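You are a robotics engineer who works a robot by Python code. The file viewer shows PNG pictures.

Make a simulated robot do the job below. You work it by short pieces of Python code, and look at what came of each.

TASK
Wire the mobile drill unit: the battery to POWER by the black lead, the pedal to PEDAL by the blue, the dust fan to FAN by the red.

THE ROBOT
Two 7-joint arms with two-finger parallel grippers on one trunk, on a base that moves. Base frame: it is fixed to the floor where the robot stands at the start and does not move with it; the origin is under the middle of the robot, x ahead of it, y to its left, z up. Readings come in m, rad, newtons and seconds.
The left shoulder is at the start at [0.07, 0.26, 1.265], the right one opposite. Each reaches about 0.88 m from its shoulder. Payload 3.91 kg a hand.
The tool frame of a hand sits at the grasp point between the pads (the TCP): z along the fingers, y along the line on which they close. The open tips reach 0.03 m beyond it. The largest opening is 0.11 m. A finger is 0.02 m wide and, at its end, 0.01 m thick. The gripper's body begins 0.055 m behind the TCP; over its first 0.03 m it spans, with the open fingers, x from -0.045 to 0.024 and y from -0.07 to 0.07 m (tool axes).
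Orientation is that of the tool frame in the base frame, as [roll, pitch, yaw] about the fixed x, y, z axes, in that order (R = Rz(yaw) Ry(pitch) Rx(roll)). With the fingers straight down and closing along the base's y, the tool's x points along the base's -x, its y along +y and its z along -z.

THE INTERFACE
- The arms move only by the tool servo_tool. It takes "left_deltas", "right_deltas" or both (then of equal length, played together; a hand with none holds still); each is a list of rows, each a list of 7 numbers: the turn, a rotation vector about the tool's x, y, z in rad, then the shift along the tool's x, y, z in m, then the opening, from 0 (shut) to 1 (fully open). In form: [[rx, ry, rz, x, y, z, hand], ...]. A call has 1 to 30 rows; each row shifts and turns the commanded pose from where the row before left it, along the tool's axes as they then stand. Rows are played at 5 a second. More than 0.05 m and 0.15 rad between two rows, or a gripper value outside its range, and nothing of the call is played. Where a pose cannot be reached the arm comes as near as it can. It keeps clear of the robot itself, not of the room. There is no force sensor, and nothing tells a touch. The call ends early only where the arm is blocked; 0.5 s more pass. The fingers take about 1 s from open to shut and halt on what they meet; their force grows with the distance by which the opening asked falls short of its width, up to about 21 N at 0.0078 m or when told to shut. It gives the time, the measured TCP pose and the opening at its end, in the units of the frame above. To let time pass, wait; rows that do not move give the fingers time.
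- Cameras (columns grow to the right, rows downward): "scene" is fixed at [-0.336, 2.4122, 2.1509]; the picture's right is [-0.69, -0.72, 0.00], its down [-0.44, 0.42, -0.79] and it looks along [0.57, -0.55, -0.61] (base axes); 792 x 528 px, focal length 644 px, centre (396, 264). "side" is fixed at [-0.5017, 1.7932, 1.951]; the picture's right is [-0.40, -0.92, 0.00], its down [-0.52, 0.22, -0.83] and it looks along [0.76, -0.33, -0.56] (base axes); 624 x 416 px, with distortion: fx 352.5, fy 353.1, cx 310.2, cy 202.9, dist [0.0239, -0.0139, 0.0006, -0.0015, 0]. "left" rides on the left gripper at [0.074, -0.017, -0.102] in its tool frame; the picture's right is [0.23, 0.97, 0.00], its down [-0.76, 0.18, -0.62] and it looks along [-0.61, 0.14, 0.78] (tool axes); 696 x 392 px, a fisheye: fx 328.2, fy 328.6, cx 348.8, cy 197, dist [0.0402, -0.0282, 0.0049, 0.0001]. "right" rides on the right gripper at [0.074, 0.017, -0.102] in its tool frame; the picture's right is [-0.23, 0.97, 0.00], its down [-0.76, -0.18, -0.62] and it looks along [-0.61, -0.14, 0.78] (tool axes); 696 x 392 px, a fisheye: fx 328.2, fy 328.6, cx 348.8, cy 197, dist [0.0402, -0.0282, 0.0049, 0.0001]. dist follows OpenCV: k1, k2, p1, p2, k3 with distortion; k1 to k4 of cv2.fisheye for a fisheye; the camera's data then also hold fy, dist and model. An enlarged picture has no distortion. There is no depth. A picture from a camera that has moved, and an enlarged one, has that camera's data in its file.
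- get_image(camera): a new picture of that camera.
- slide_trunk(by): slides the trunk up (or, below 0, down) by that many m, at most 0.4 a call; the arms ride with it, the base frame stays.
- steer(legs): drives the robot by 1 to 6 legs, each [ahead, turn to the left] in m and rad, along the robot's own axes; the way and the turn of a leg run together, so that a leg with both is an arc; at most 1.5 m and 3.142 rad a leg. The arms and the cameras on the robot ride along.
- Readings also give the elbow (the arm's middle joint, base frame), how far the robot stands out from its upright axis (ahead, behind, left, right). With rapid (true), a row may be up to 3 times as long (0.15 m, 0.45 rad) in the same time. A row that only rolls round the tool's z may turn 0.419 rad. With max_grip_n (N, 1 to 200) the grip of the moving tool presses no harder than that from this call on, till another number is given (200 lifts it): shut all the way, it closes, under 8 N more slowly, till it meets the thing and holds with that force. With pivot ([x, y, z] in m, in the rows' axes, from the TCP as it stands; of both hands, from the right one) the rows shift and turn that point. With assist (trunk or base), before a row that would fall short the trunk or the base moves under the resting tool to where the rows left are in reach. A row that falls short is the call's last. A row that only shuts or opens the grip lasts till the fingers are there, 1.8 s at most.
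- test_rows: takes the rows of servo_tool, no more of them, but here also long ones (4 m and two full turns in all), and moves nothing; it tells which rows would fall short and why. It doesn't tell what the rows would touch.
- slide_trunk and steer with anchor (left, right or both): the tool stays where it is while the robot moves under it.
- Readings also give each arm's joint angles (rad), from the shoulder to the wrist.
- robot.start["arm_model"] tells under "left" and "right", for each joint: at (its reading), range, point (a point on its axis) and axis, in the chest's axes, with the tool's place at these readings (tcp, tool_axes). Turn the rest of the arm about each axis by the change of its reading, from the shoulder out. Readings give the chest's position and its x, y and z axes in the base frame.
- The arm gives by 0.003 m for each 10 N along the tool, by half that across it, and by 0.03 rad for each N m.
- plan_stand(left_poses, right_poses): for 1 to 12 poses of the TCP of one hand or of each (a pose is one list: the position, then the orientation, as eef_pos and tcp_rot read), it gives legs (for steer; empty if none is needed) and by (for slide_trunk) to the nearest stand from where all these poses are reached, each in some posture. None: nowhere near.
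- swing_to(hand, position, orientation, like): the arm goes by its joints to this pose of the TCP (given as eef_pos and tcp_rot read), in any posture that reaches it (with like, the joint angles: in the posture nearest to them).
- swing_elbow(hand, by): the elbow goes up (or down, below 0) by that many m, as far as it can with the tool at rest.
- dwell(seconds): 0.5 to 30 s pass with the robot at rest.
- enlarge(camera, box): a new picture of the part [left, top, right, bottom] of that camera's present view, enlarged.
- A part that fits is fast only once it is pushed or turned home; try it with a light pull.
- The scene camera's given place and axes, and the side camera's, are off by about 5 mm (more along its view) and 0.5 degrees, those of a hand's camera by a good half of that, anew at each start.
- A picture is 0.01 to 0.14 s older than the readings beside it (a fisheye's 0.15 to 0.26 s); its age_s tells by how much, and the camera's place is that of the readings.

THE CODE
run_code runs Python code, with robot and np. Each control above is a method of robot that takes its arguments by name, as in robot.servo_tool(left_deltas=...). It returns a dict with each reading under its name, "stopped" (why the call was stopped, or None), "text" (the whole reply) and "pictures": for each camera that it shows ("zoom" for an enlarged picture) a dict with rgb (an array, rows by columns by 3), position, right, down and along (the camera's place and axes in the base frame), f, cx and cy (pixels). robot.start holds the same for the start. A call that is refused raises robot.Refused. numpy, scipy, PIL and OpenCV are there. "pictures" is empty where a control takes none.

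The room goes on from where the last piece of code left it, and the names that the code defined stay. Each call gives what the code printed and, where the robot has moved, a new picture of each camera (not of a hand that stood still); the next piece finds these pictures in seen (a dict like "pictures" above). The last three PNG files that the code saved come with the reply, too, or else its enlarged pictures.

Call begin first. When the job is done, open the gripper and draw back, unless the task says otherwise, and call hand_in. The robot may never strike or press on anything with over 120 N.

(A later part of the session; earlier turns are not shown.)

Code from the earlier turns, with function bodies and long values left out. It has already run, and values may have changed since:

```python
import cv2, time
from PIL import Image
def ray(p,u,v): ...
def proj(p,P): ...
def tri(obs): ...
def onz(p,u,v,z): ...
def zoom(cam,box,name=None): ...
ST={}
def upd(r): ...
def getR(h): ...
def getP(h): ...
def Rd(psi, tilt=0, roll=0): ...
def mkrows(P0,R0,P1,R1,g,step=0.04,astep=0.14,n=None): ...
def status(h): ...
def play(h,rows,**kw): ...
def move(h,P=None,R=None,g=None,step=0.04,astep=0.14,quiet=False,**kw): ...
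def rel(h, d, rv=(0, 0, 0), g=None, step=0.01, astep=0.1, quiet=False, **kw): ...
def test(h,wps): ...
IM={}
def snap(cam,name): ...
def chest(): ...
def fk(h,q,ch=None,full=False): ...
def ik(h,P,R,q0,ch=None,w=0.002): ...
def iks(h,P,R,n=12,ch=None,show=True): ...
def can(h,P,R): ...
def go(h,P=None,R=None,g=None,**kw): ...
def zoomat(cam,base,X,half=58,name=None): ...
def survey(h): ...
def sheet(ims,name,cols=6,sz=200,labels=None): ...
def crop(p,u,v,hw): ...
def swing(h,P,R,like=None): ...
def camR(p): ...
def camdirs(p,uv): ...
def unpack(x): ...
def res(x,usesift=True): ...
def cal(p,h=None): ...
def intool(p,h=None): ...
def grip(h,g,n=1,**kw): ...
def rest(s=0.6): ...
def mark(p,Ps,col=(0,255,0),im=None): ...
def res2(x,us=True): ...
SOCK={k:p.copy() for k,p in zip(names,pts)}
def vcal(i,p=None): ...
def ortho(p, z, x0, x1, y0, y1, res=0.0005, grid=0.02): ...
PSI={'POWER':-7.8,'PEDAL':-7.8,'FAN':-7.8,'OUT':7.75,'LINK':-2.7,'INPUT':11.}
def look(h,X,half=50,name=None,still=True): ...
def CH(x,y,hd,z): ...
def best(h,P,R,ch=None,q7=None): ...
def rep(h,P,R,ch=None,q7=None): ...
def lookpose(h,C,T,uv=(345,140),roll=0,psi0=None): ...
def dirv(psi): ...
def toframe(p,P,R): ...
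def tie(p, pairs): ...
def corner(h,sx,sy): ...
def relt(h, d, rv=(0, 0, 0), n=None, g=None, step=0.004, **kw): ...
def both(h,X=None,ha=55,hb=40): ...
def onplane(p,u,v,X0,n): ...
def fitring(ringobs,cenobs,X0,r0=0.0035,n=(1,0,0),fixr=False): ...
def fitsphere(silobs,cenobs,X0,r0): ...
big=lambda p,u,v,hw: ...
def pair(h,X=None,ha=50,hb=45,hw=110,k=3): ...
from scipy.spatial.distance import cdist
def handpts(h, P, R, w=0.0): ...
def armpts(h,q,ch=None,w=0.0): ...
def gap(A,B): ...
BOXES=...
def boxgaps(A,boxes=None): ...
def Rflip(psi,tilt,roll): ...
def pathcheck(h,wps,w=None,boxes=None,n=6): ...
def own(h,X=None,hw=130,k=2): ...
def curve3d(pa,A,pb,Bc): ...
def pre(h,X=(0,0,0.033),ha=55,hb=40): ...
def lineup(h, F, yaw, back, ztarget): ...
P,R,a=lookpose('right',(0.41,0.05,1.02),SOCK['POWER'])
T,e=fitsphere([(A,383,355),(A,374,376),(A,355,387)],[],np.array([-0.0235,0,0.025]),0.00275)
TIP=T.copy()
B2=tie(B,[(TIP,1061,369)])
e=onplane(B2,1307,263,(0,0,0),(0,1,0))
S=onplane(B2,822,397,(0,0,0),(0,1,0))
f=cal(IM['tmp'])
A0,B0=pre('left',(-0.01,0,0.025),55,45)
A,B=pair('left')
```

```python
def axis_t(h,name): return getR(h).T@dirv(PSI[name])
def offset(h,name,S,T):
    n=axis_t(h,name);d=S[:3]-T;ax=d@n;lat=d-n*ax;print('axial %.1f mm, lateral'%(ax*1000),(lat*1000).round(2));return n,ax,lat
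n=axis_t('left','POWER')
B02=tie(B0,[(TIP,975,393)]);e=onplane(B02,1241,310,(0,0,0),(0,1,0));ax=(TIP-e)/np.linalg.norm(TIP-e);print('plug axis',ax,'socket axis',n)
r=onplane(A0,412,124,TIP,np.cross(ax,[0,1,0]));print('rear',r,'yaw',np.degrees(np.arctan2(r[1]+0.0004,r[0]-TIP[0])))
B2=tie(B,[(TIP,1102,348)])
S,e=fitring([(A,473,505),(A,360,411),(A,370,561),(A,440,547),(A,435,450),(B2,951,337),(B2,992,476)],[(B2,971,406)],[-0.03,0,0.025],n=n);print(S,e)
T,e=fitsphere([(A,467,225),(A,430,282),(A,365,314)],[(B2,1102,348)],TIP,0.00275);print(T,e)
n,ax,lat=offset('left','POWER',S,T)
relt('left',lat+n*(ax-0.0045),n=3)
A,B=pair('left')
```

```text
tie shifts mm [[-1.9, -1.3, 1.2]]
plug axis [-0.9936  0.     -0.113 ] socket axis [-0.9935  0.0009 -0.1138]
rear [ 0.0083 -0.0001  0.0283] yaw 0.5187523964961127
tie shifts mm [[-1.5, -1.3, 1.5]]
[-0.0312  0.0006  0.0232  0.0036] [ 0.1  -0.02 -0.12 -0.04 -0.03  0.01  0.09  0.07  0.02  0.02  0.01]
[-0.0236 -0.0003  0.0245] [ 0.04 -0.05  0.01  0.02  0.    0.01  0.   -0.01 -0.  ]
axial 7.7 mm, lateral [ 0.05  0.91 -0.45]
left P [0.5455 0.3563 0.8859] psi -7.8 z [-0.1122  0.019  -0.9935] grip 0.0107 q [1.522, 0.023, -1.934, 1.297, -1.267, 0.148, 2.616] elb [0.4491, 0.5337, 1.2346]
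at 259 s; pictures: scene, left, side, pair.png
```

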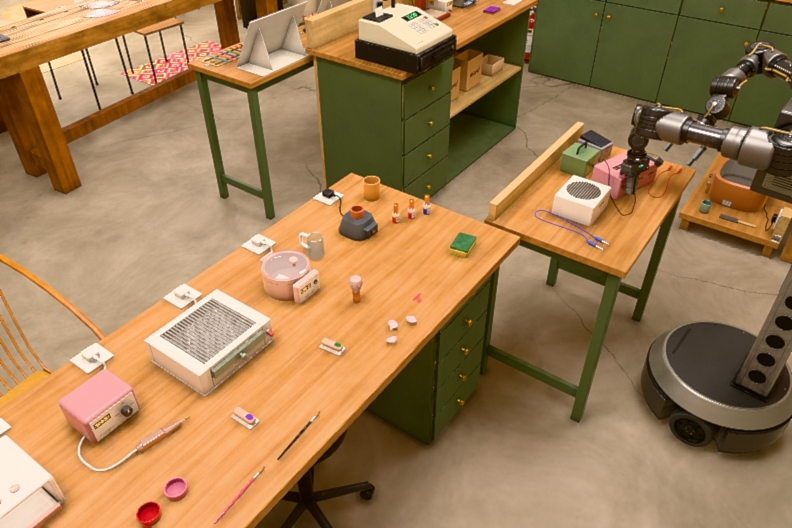

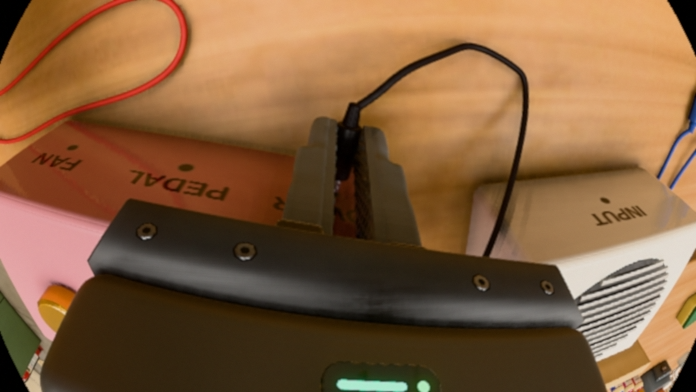

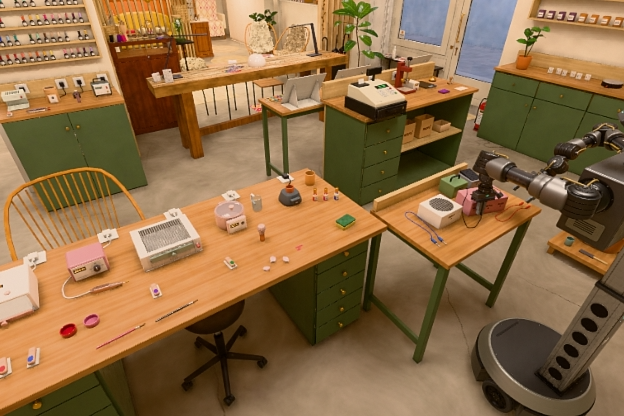

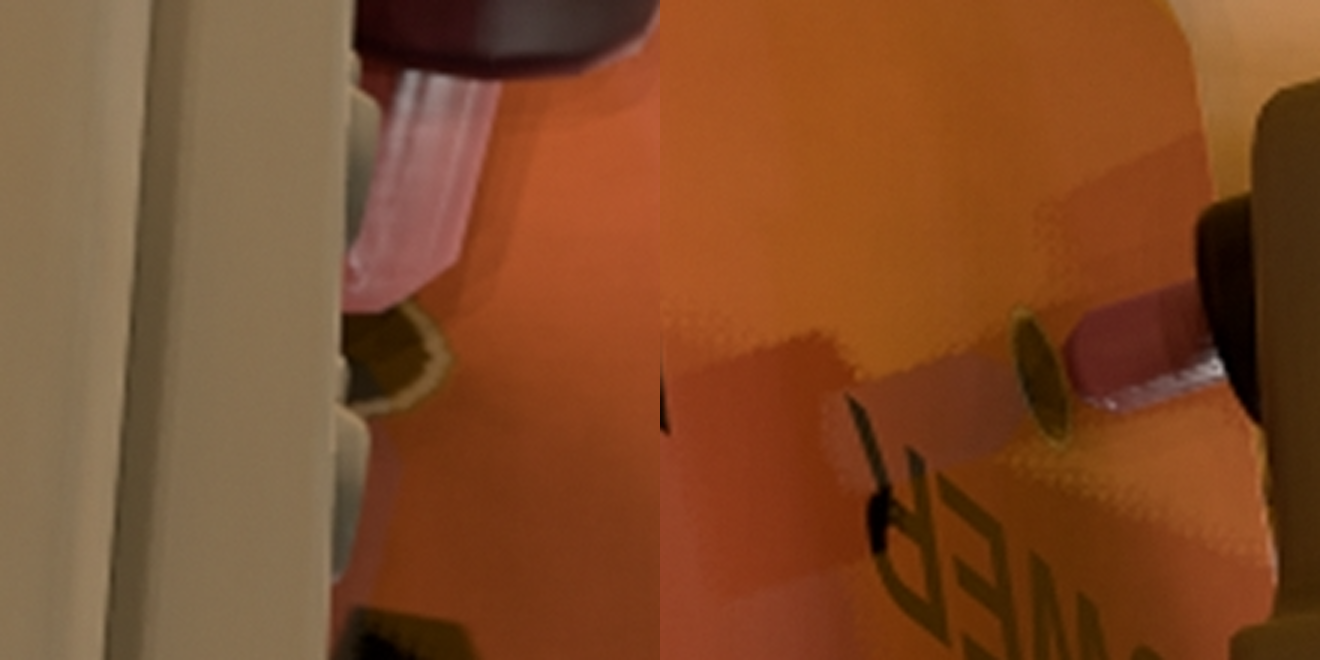

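```python
B2=tie(B,[(TIP,1115,361)])
S,e=fitring([(A,442,360),(A,415,310),(A,370,409),(A,412,394),(B2,1020,311),(B2,1061,443)],[(B2,1041,377)],[-0.03,0,0.025],n=n);print(S,e)
T,e=fitsphere([(A,467,225),(A,430,282),(A,365,314)],[(B2,1115,361)],TIP,0.00275);print(T,e)
n,ax,lat=offset('left','POWER',S,T)
BOX=[200,30,440,230];ref=zoom('right',BOX)
relt('left',lat+n*0.0005,n=2)
relt('left',n*0.008,n=6)
A,B=pair('left')
```

```text
tie shifts mm [[-2.0, -1.8, 2.2]]
[-0.0275 -0.0008  0.0242  0.0035] [ 0.05 -0.04  0.04 -0.04  0.01 -0.01 -0.03 -0.   -0.02 -0.  ]
[-0.0236 -0.0003  0.0245] [ 0.04 -0.05  0.01  0.01  0.    0.01  0.   -0.01 -0.  ]
axial 3.9 mm, lateral [-0.01 -0.5   0.11]
left P [0.5445 0.3563 0.8854] psi -7.8 z [-0.1122  0.019  -0.9935] grip 0.0107 q [1.522, 0.017, -1.936, 1.29, -1.265, 0.15, 2.613] elb [0.4508, 0.5326, 1.2351]
left P [0.5488 0.3551 0.8867] psi -7.8 z [-0.1212  0.0193 -0.9924] grip 0.0107 q [1.52, 0.002, -1.943, 1.246, -1.271, 0.173, 2.587] elb [0.4494, 0.5282, 1.2345]
at 262 s; pictures: scene, left, side, pair.png
```

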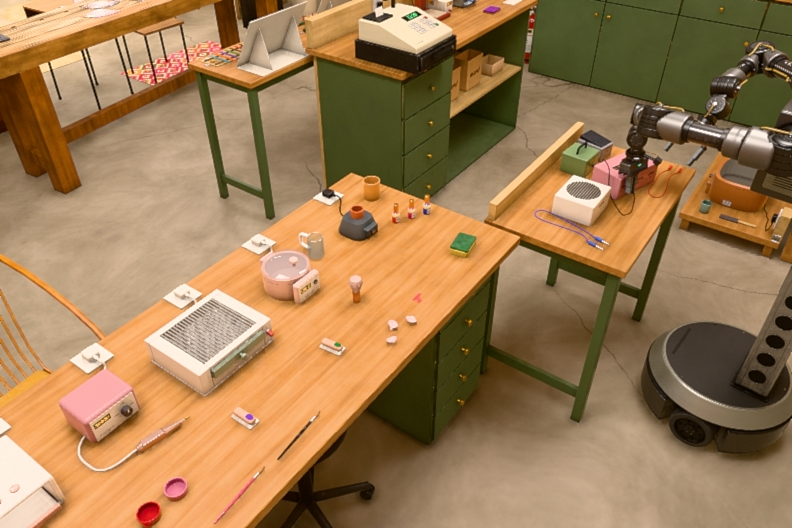

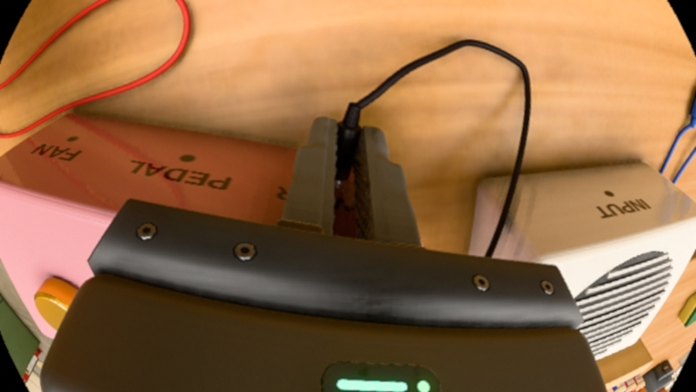

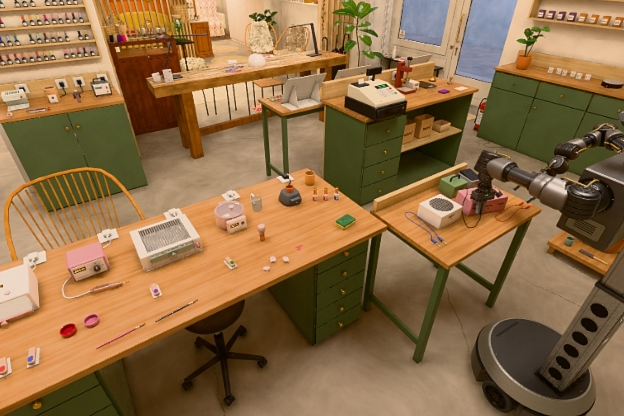

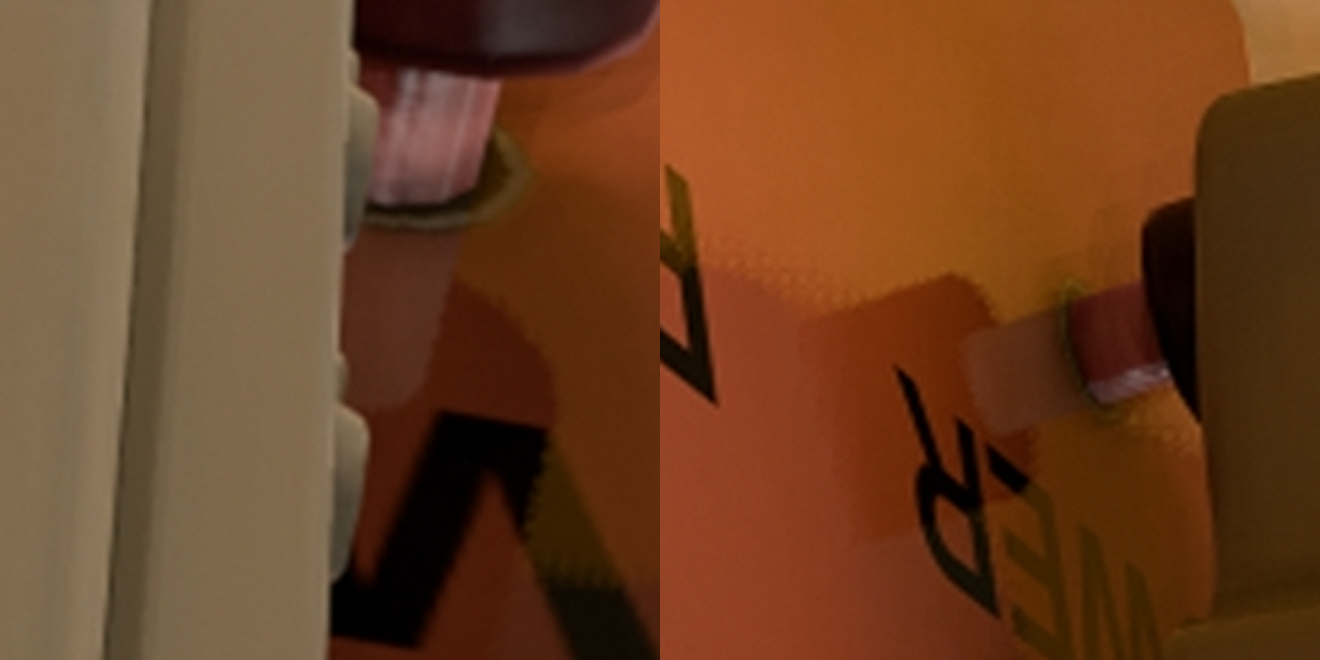

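```python
def side(h,X=None,hw=110,k=2,ha=45):
    o='left' if h=='right' else 'right'
    X=TIP+[0.005,0,0] if X is None else np.array(X)
    z=look(o,getP(h)+getR(h)@X,ha,still=False);u,v=proj(z,getP(h)+getR(h)@X)[0]
    return cv2.resize(crop(z,u,v,hw),None,fx=k,fy=k,interpolation=cv2.INTER_CUBIC)
def blend(r,c,name='b.png'):
    g=lambda p:cv2.cvtColor(p['rgb'],cv2.COLOR_RGB2GRAY)
    Image.fromarray(np.dstack([g(r),g(c),g(c)])).save(name)
ims=[];ims2=[]
for d in (0.003,0.003):
    relt('left',n*d,n=3);ims.append(own('left'));ims2.append(side('left'))
sheet(ims+ims2,'a.png',cols=4,sz=345)
blend(ref,zoom('right',BOX))
```

```text
left P [0.5537 0.355  0.8872] psi -7.8 z [-0.1229  0.0214 -0.9922] grip 0.0107 q [1.522, -0.005, -1.946, 1.227, -1.272, 0.178, 2.576] elb [0.4522, 0.5259, 1.2331]
left P [0.5552 0.3548 0.8879] psi -7.8 z [-0.1229  0.0214 -0.9922] grip 0.0107 q [1.522, -0.009, -1.948, 1.211, -1.272, 0.185, 2.566] elb [0.4489, 0.5247, 1.2342]
at 264 s; pictures: scene, left, side, a.png, b.png
```

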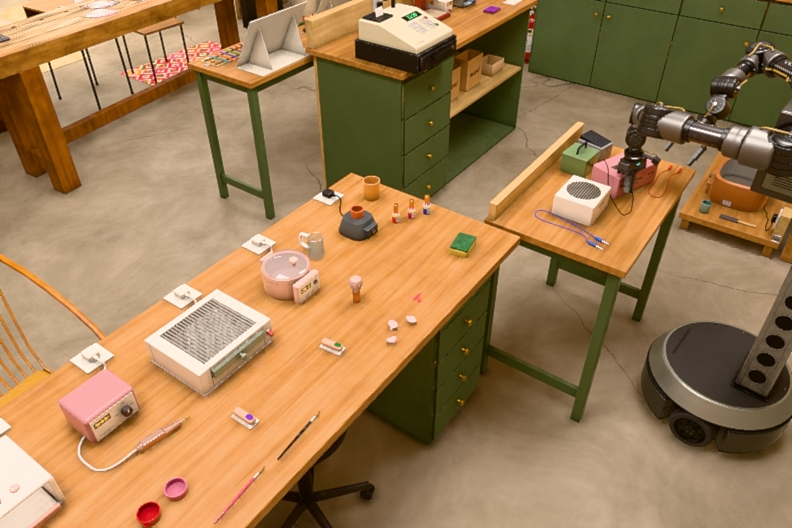

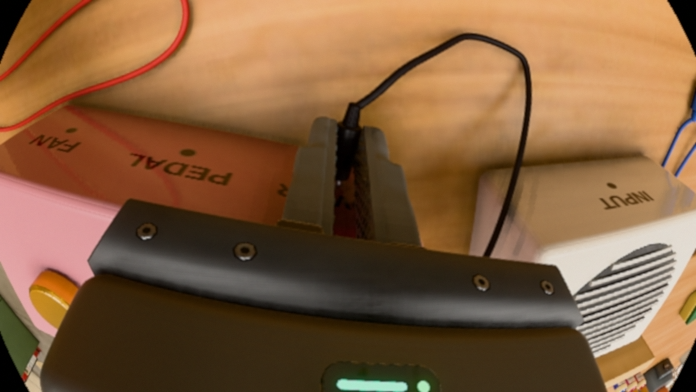

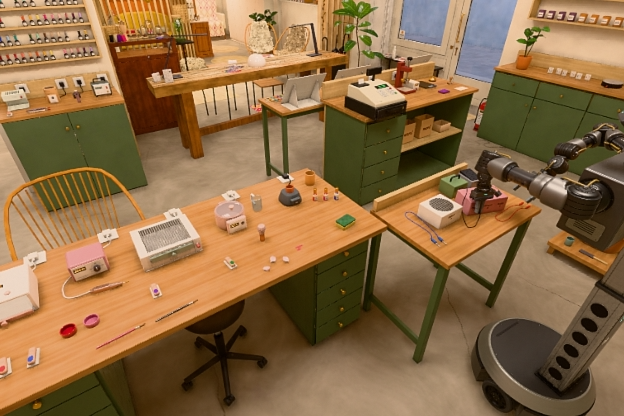

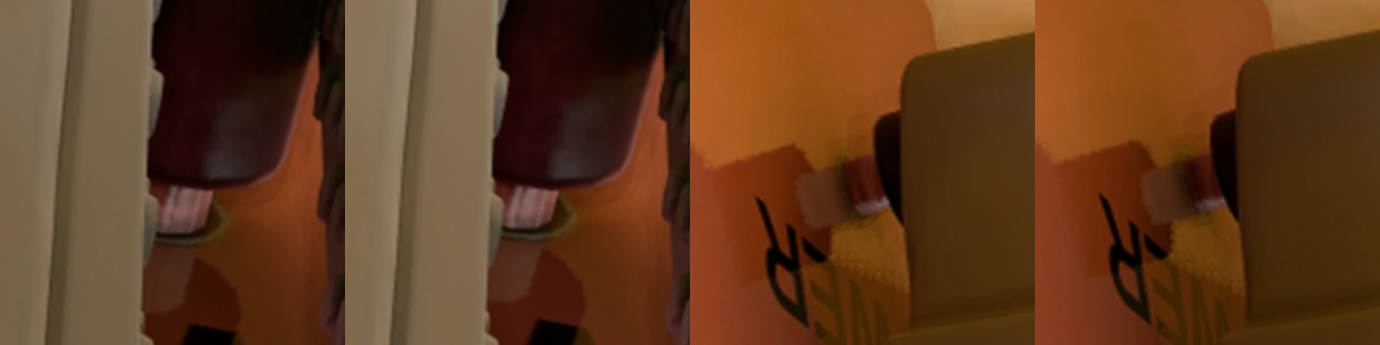

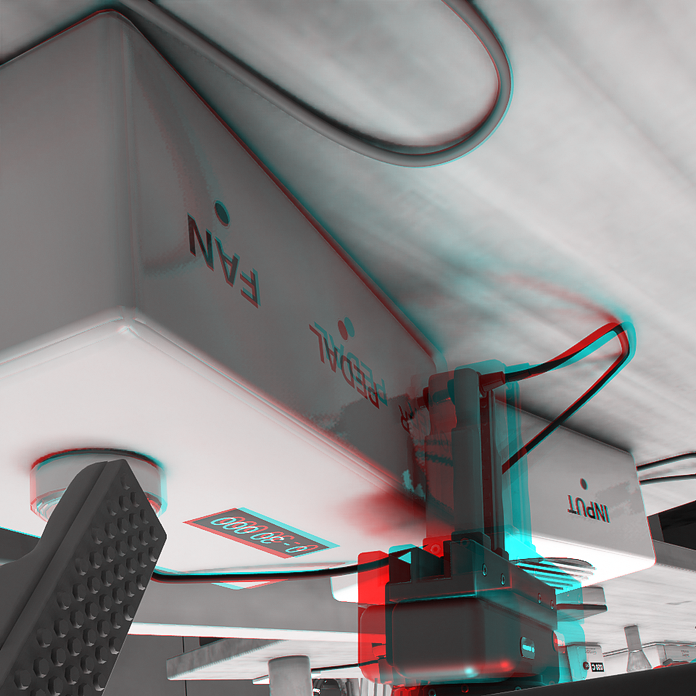

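```python
relt('left',-n*0.0025,n=2)
BOXES['drill']=((0.627,0.2695),-9.5,0.065,0.115,0.914);BOXES['batt']=((0.806,0.298),7.75,0.053,0.055,0.905)
for tip,psi,tilt in [((0.668,0.285,0.914),85,30),((0.672,0.28,0.914),90,25),((0.672,0.28,0.914),80,35)]:
    R=Rd(psi,tilt);P=np.array(tip)+[0,0,0.005]-R[:,2]*0.03
    pathcheck('right',[((0.56,0.10,1.05),R),(P+[0,-0.04,0.07],R),(P,R)],w=0,n=3)
```

```text
left P [0.5555 0.3548 0.8877] psi -7.7 z [-0.1154  0.0253 -0.993 ] grip 0.0107 q [1.522, -0.005, -1.944, 1.222, -1.271, 0.175, 2.573] elb [0.4495, 0.5242, 1.2317]
[0.56 0.1  1.05] err 0.0000 margin 0.29 gap 0.125 {} [ 1.71  0.85 -1.73  1.97 -0.98  0.19  1.38]
[0.6667 0.2301 1.015 ] err 0.0000 margin 0.51 gap 0.060 {} [ 1.62  0.4  -1.74  1.37 -0.94  0.27  1.25]
[0.6667 0.2701 0.945 ] err 0.0000 margin 0.54 gap 0.010 {'drill': 0.001, 'knob': 0.033} [ 1.46  0.29 -1.69  1.22 -0.92  0.18  1.16]
[0.56 0.1  1.05] err 0.0000 margin 0.31 gap 0.126 {} [ 1.79  0.78 -1.82  1.93 -1.01  0.24  1.32]
[0.672  0.2273 1.0162] err 0.0000 margin 0.48 gap 0.063 {} [ 1.68  0.32 -1.84  1.27 -0.97  0.36  1.17]
[0.672  0.2673 0.9462] err 0.0000 margin 0.50 gap 0.014 {'drill': 0.001, 'knob': 0.035} [ 1.52  0.21 -1.79  1.12 -0.96  0.28  1.09]
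[0.56 0.1  1.05] err 0.0000 margin 0.28 gap 0.125 {} [ 1.62  0.91 -1.63  2.01 -0.94  0.13  1.42]
[0.669  0.2231 1.0136] err 0.0000 margin 0.55 gap 0.066 {} [ 1.55  0.48 -1.65  1.44 -0.9   0.18  1.29]
[0.669  0.2631 0.9436] err 0.0000 margin 0.58 gap 0.014 {'drill': 0.001, 'knob': 0.027} [ 1.39  0.36 -1.59  1.29 -0.87  0.09  1.19]
at 265 s; pictures: scene, side
```

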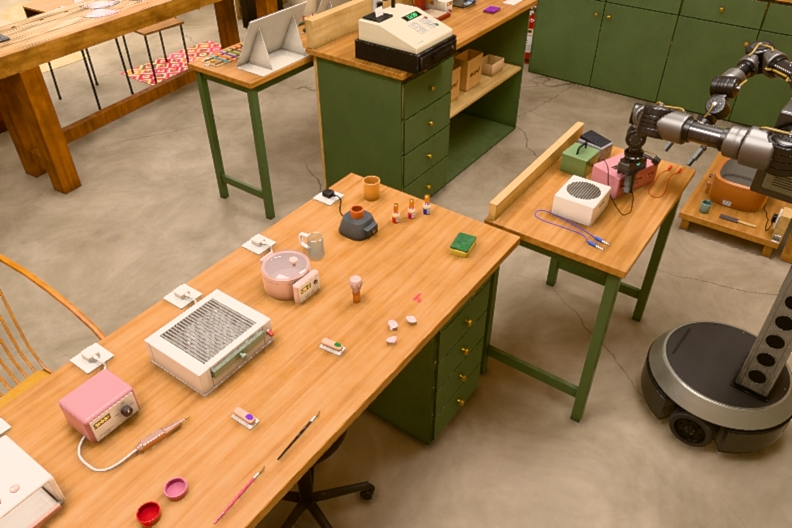

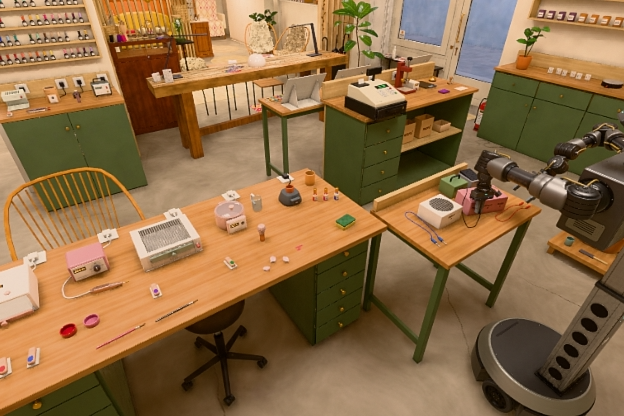

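```python
relt('left',(0,0,0),getR('left').T@np.array([0,0,np.radians(-1.3)]),n=2,pivot=[float(x) for x in TIP+[0.002,0,0]])
grip('right',0.0,3)
Rs=Rd(88,28);Ps=np.array((0.672,0.268,0.914))+[0,0,0.005]-Rs[:,2]*0.03
W=[((0.50,0.12,1.04),Rs),(Ps+[0,-0.05,0.08],Rs),(Ps+[0,0,0.012],Rs)]
pathcheck('right',W,w=0,n=3)
for P,R in W:
    if not go('right',P,R,step=0.02): break
for i in range(6):
    rel('right',(0,0,-0.003))
rest();z=zoom('scene',[570,120,680,210])
```

```text
left P [0.5555 0.3552 0.8877] psi -8.8 z [-0.1149  0.0275 -0.993 ] grip 0.0107 q [1.524, -0.005, -1.948, 1.225, -1.271, 0.175, 2.557] elb [0.4495, 0.5242, 1.2317]
[0.5  0.12 1.04] err 0.0000 margin 0.24 gap 0.125 {} [ 1.71  0.83 -1.74  2.18 -0.98  0.08  1.51]
[0.6715 0.2039 1.0255] err 0.0000 margin 0.50 gap 0.083 {} [ 1.68  0.42 -1.8   1.35 -0.96  0.35  1.18]
[0.6715 0.2539 0.9575] err 0.0000 margin 0.52 gap 0.032 {'drill': 0.013, 'knob': 0.029} [ 1.52  0.29 -1.75  1.2  -0.94  0.25  1.12]
right P [0.4984 0.1204 1.0382] psi 87.7 z [ 0.0173  0.4685 -0.8833] grip 0.0004 q [1.791, 0.819, -1.855, 2.187, -0.895, 0.082, 1.531] elb [0.4294, -0.2258, 1.3145]
right P [0.669  0.204  1.0273] psi 88.6 z [ 0.0154  0.4686 -0.8833] grip 0.0004 q [1.744, 0.41, -1.916, 1.382, -0.857, 0.396, 1.244] elb [0.4959, -0.0866, 1.3094]
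right P [0.6738 0.2551 0.9556] psi 88.0 z [ 0.019   0.4667 -0.8842] grip 0.0004 q [1.602, 0.272, -1.922, 1.232, -0.792, 0.332, 1.227] elb [0.505, -0.0365, 1.2604]
right P [0.6733 0.2545 0.9532] psi 88.0 z [ 0.0191  0.4676 -0.8837] grip 0.0004 q [1.597, 0.272, -1.922, 1.23, -0.791, 0.328, 1.225] elb [0.5083, -0.0341, 1.2589]
right P [0.6741 0.2549 0.9514] psi 88.0 z [ 0.0191  0.4676 -0.8837] grip 0.0004 q [1.592, 0.272, -1.923, 1.225, -0.789, 0.328, 1.22] elb [0.5052, -0.0336, 1.2572]
right P [0.673  0.256  0.9487] psi 88.0 z [ 0.0191  0.4676 -0.8837] grip 0.0004 q [1.587, 0.271, -1.923, 1.223, -0.785, 0.325, 1.218] elb [0.5082, -0.0358, 1.2515]
right P [0.6738 0.2562 0.9465] psi 88.1 z [ 0.0201  0.4676 -0.8837] grip 0.0004 q [1.583, 0.271, -1.923, 1.222, -0.782, 0.321, 1.216] elb [0.5065, -0.0344, 1.2524]
right P [0.6738 0.2561 0.9465] psi 88.0 z [ 0.0227  0.471  -0.8818] grip 0.0004 q [1.581, 0.271, -1.923, 1.218, -0.782, 0.323, 1.215] elb [0.504, -0.0349, 1.2496]
right P [0.6737 0.2561 0.9464] psi 88.1 z [ 0.0223  0.4719 -0.8814] grip 0.0004 q [1.58, 0.272, -1.922, 1.22, -0.778, 0.321, 1.213] elb [0.5047, -0.0344, 1.254]
at 278 s; pictures: scene, right, side, 586_zoom.png
```

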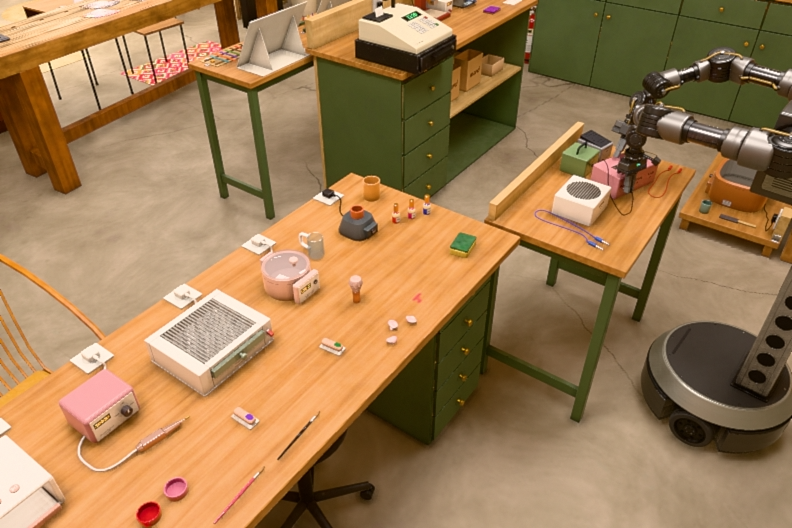

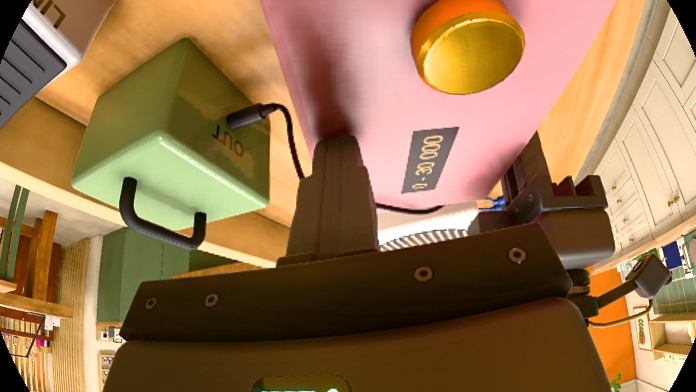

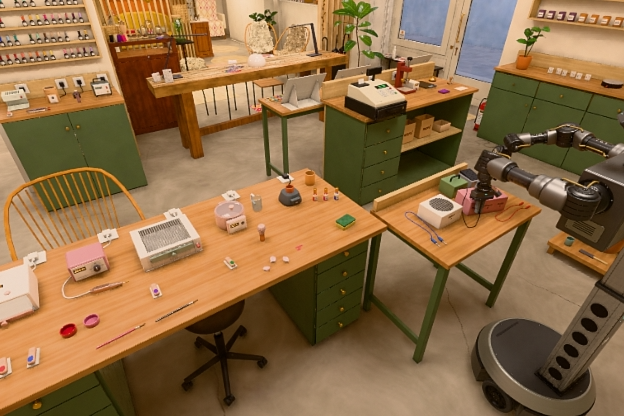

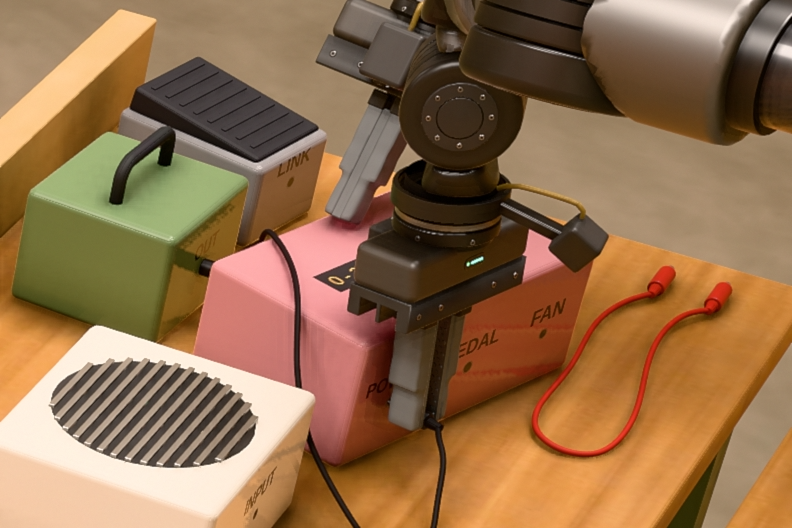

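```python
PSI['POWER']=PSI['PEDAL']=PSI['FAN']=-9.3;n=axis_t('left','POWER')
ims=[own('left')]
for d in (0.004,0.003,0.002):
    relt('left',n*d,n=3);ims.append(own('left'))
status('right')
sheet(ims,'a.png',cols=4,sz=345)
```

```text
left P [0.5573 0.3554 0.8863] psi -9.1 z [-0.1198  0.0279 -0.9924] grip 0.0107 q [1.534, -0.014, -1.96, 1.211, -1.267, 0.199, 2.546] elb [0.4516, 0.5188, 1.2328]
left P [0.5581 0.3558 0.8859] psi -9.0 z [-0.1195  0.0296 -0.9924] grip 0.0107 q [1.534, -0.021, -1.965, 1.192, -1.269, 0.206, 2.536] elb [0.4505, 0.5175, 1.2333]
left P [0.5614 0.3562 0.887 ] psi -8.9 z [-0.1217  0.0288 -0.9922] grip 0.0107 q [1.534, -0.026, -1.967, 1.178, -1.271, 0.213, 2.529] elb [0.4496, 0.5189, 1.2353]
right P [0.6753 0.253  0.9452] psi 88.0 z [ 0.0228  0.4736 -0.8804] grip 0.0004 q [1.578, 0.272, -1.923, 1.211, -0.778, 0.326, 1.211] elb [0.5055, -0.0333, 1.2487]
at 283 s; pictures: scene, left, side, a.png
```

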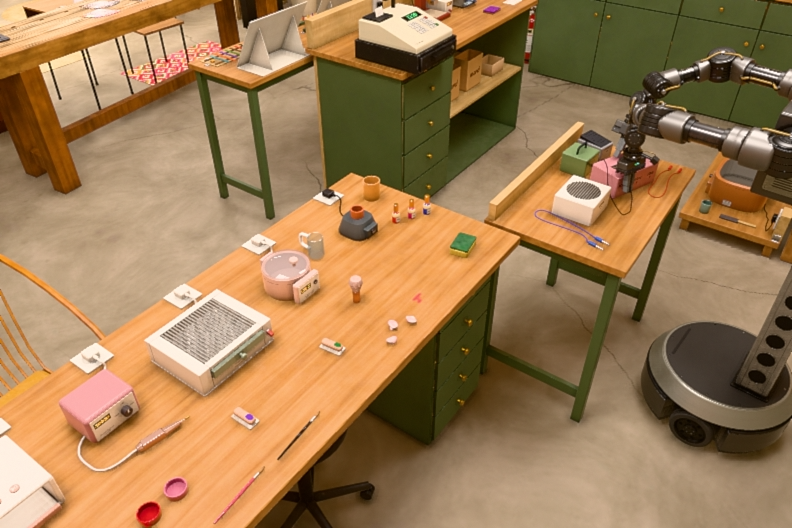

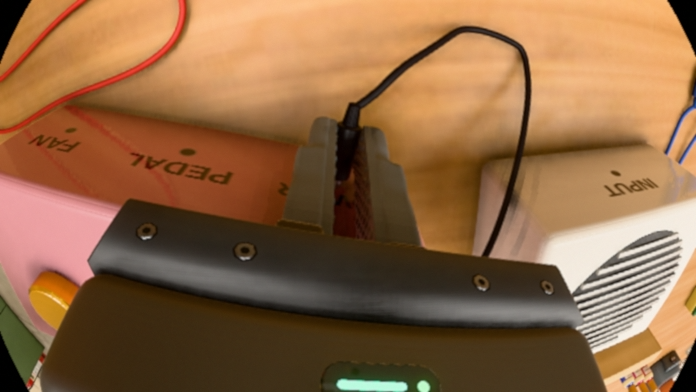

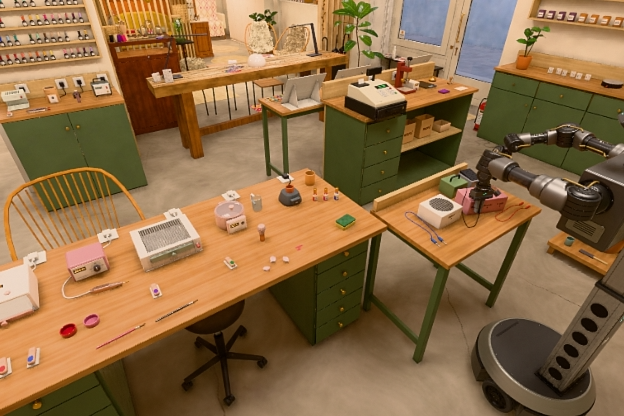

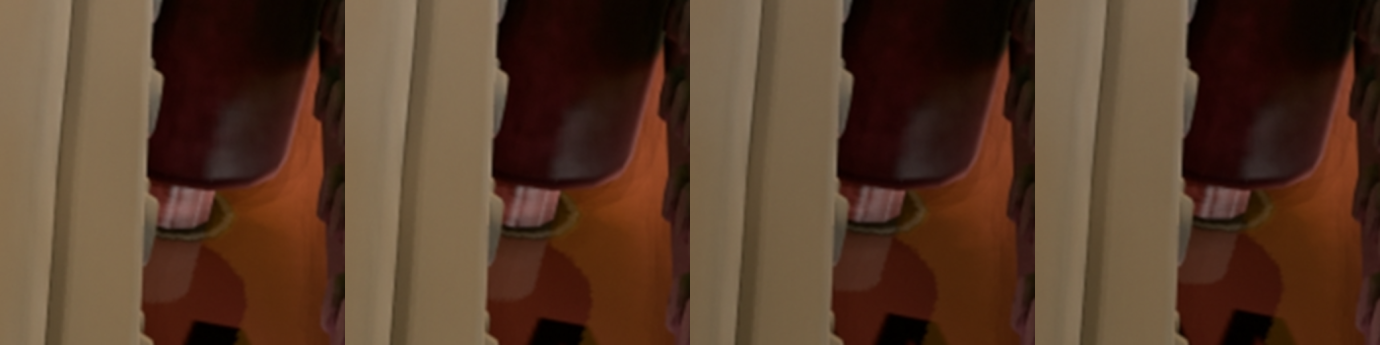

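```python
relt('left',-n*0.0025,n=2)
rest();fl=cal(snap('left','tmp'));fr=cal(snap('right','tmp'))
zs=look('left',SOCK['PEDAL']+[0.005,0,0],110,still=False)
z2=look('right',(0.70,0.32,0.90),110,still=False)
Image.fromarray(np.hstack([zs['rgb'],z2['rgb']])).save('a.png')
z=zoom('scene',[570,120,680,210]);Image.fromarray(z['rgb']).save('b.png')
Image.fromarray(ortho(fr,0.914,0.54,0.80,0.18,0.46,res=0.0004)).save('c.png')
```

```text
left P [0.5613 0.3562 0.8869] psi -9.0 z [-0.1156  0.029  -0.9929] grip 0.0107 q [1.534, -0.021, -1.963, 1.192, -1.269, 0.202, 2.536] elb [0.4511, 0.5199, 1.232]
at 284 s; pictures: scene, side, a.png, b.png, c.png
```

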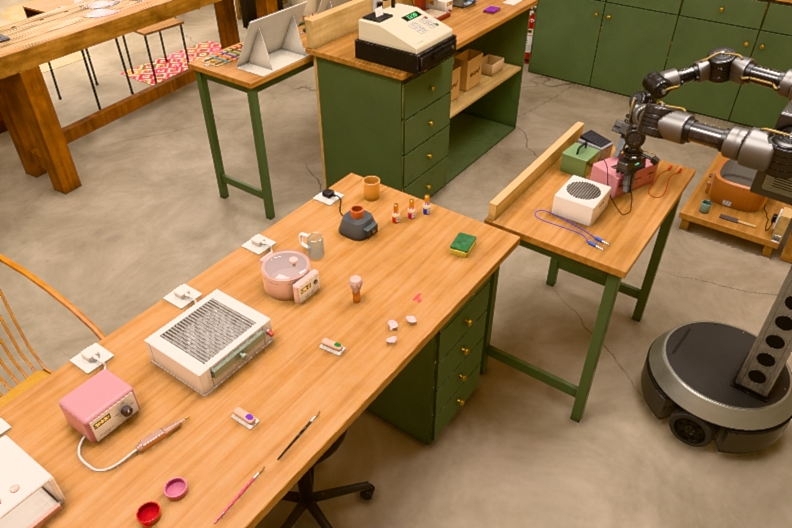

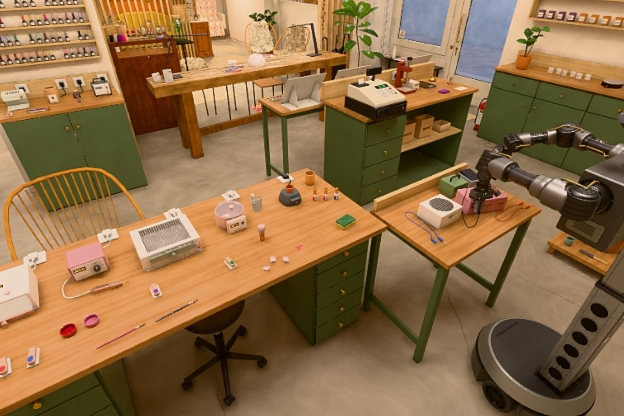

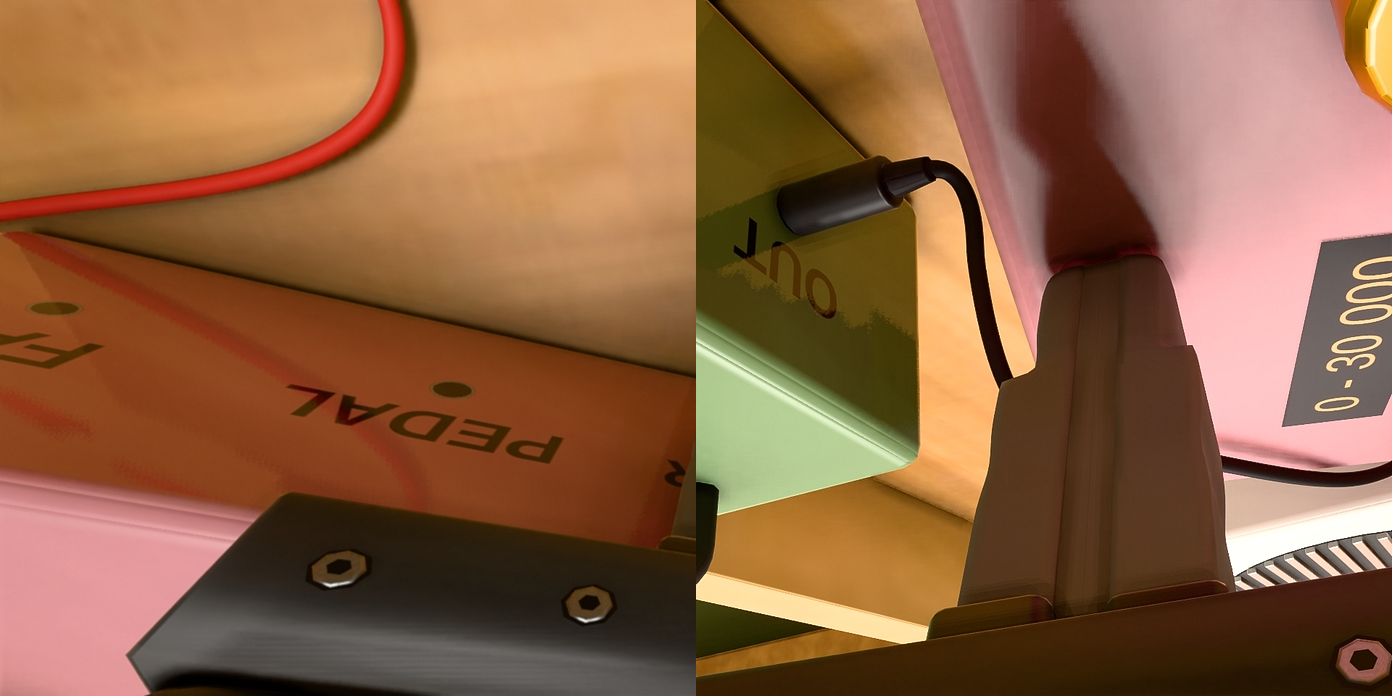

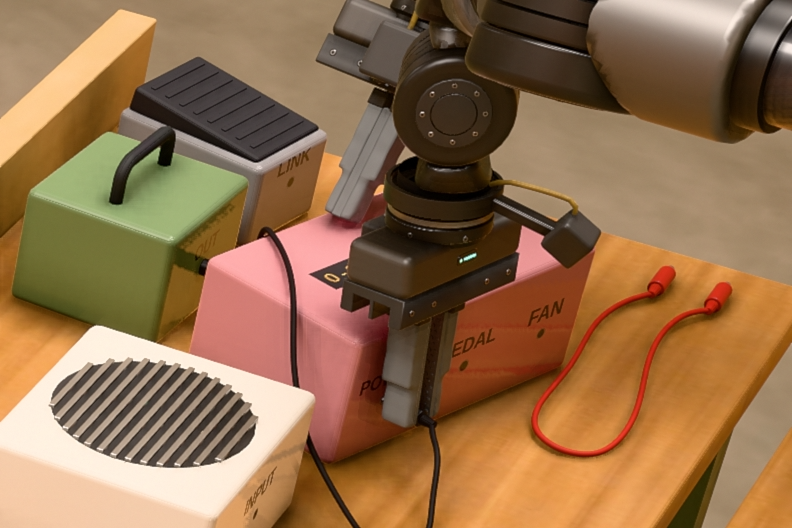

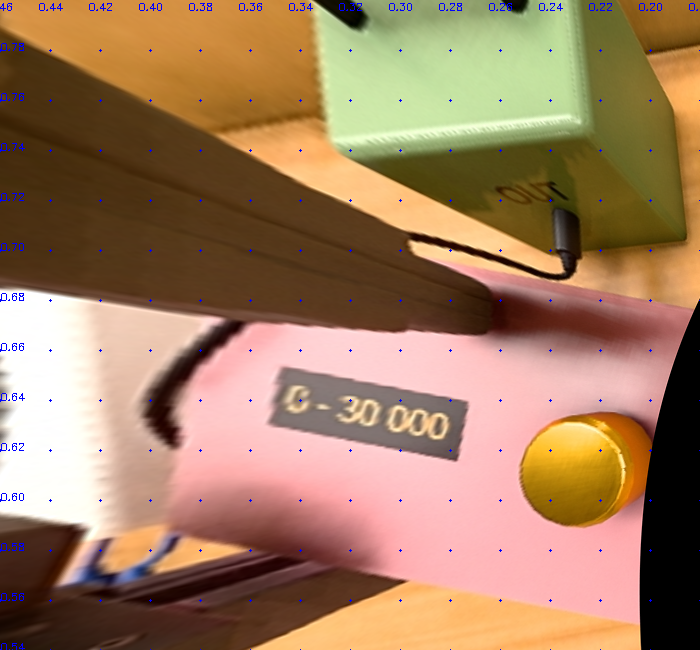

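```python
rel('right',(0,0,0.04),step=0.01)
PSI['POWER']=PSI['PEDAL']=PSI['FAN']=-10.7
relt('left',(0,0.002,0),getR('left').T@np.array([0,0,np.radians(-1.7)]),n=3,pivot=[float(x) for x in TIP+[0.002,0,0]])
BOXES['drill']=((0.630,0.268),-10.7,0.065,0.115,0.914)
fr=cal(snap('right','tmp'))
Rs=Rd(79.3,20);tip=np.array((0.7265,0.352,0.893));Ps=tip-Rs[:,2]*0.03
W=[((0.715,0.30,1.0),Rs),(Ps-Rs[:,2]*0.05,Rs),(Ps,Rs)]
pathcheck('right',W,w=0,n=3)
for P,R in W[:2]:
    if not go('right',P,R,step=0.02): break
rest();fr=cal(snap('right','tmp'));Image.fromarray(ortho(fr,0.914,0.60,0.80,0.22,0.46,res=0.0004)).save('c.png')
Image.fromarray(own('left')).save('a.png')
```

```text
right P [0.673  0.2546 0.9789] psi 87.9 z [ 0.0129  0.4696 -0.8828] grip 0.0004 q [1.618, 0.281, -1.904, 1.243, -0.815, 0.34, 1.234] elb [0.5047, -0.0368, 1.2757]
left P [0.5622 0.3561 0.887 ] psi -10.8 z [-0.1167  0.0217 -0.9929] grip 0.0107 q [1.52, -0.021, -1.976, 1.18, -1.248, 0.197, 2.498] elb [0.4501, 0.5195, 1.236]
[0.715 0.3   1.   ] err 0.0000 margin 0.39 gap 0.018 {'drill': 0.041} [ 1.65 -0.01 -1.94  0.81 -1.01  0.44  1.26]
[0.7214 0.3251 0.9682] err 0.0000 margin 0.26 gap 0.018 {'drill': 0.023, 'batt': 0.036} [ 1.59 -0.14 -2.07  0.61 -0.91  0.55  1.27]
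[0.7246 0.3419 0.9212] err 0.0000 margin 0.16 gap -0.000 {'drill': -0.004, 'knob': 0.048, 'batt': 0.003, 'handle': 0.034} [ 1.51 -0.24 -2.36  0.47 -0.66  0.72  1.47]
right P [0.7165 0.3014 0.9997] psi 79.1 z [ 0.0617  0.3344 -0.9404] grip 0.0004 q [1.663, -0.017, -1.993, 0.815, -0.96, 0.475, 1.3] elb [0.4993, 0.0717, 1.2908]
right P [0.7206 0.3259 0.9695] psi 79.2 z [ 0.0722  0.3334 -0.94  ] grip 0.0004 q [1.593, -0.12, -2.054, 0.646, -0.916, 0.518, 1.278] elb [0.493, 0.1105, 1.2619]
at 290 s; pictures: scene, right, side, c.png, a.png
```

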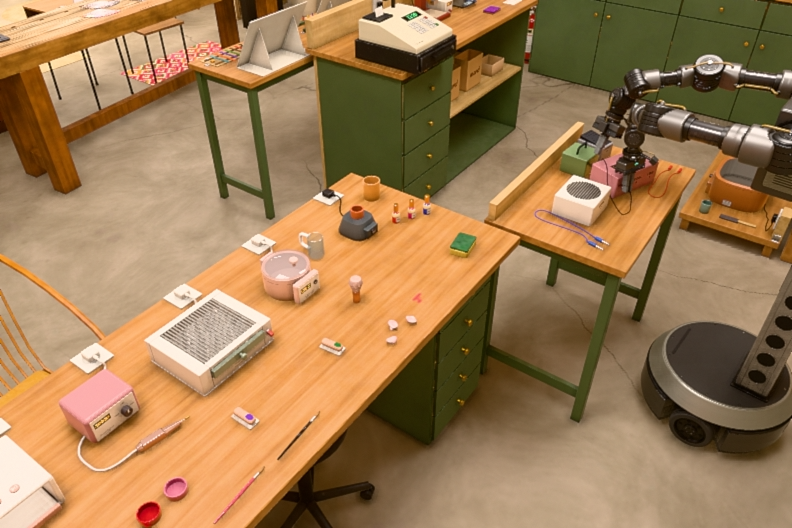

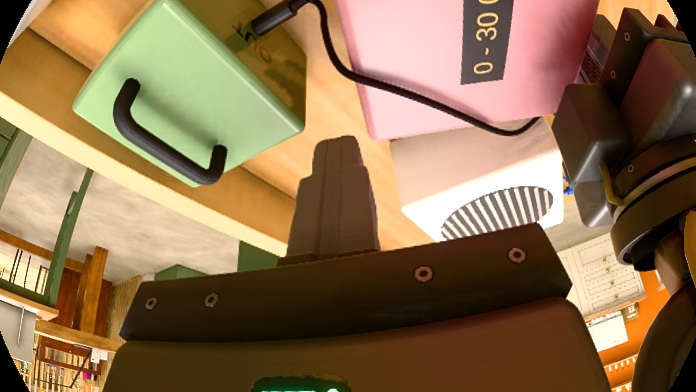

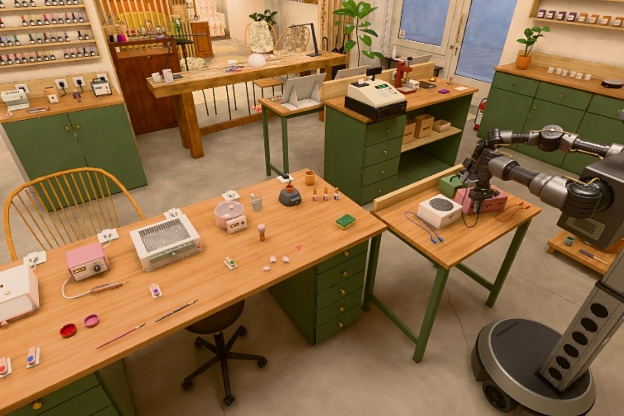

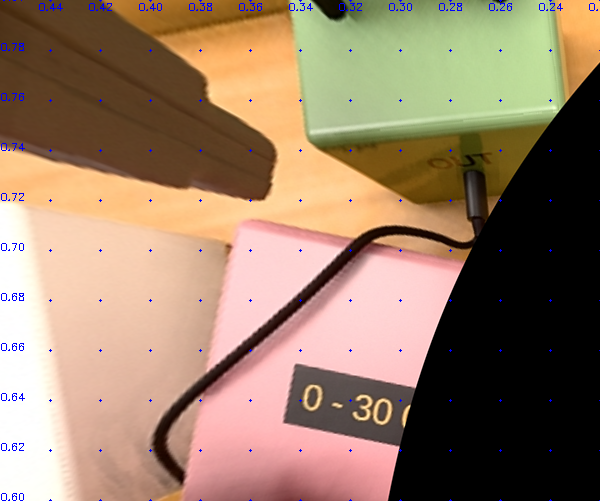

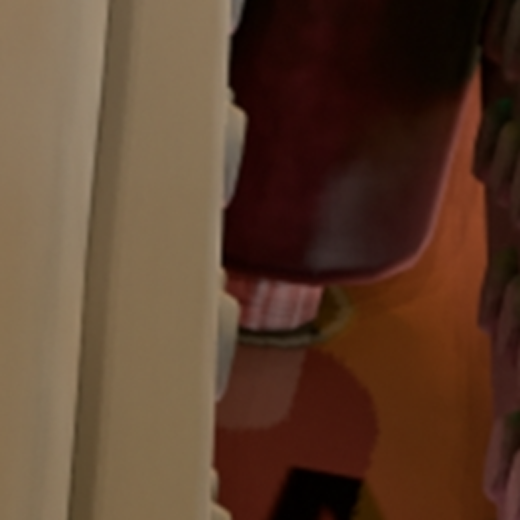

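```python
LA=armpts('left',ST['left_joint angles'],w=0.011)
for roll,z in ((0,0.897),(-5,0.897),(-8,0.897)):
    R=Rd(79.3,20,-roll*-1);tip=np.array((0.7255,0.35,z));P=tip-R[:,2]*0.03
    q,e,m=ik('right',P,R,np.array(ST['right_joint angles']));A_=armpts('right',q)
    D=cdist(A_[:,:3],LA[:,:3])-A_[:,3:4]-LA[:,3][None];i,j=np.unravel_index(D.argmin(),D.shape)
    print(roll,R[:,2],round(e,4),round(m,2),round(D.min(),3),A_[i],LA[j],can('right',P,R)['text'][:150])
z=zoom('scene',[560,70,680,200]);z=zoom('side',[440,120,530,220])
```

```text
0 [ 0.0635  0.3361 -0.9397] 0.0001 0.18 0.003 [0.6347 0.2533 1.1719 0.052 ] [0.5803 0.3428 1.1524 0.052 ] every row is in reach
-5 [ 0.144   0.3209 -0.9361] 0.0001 0.23 0.005 [0.6598 0.2704 1.172  0.052 ] [0.5803 0.3428 1.1524 0.052 ] every row is in reach
-8 [ 0.192   0.3118 -0.9305] 0.0 0.28 0.009 [0.6589 0.2646 1.1734 0.052 ] [0.5803 0.3428 1.1524 0.052 ] every row is in reach
at 290 s; pictures: scene, side, 625_zoom.png, 626_zoom.png
```

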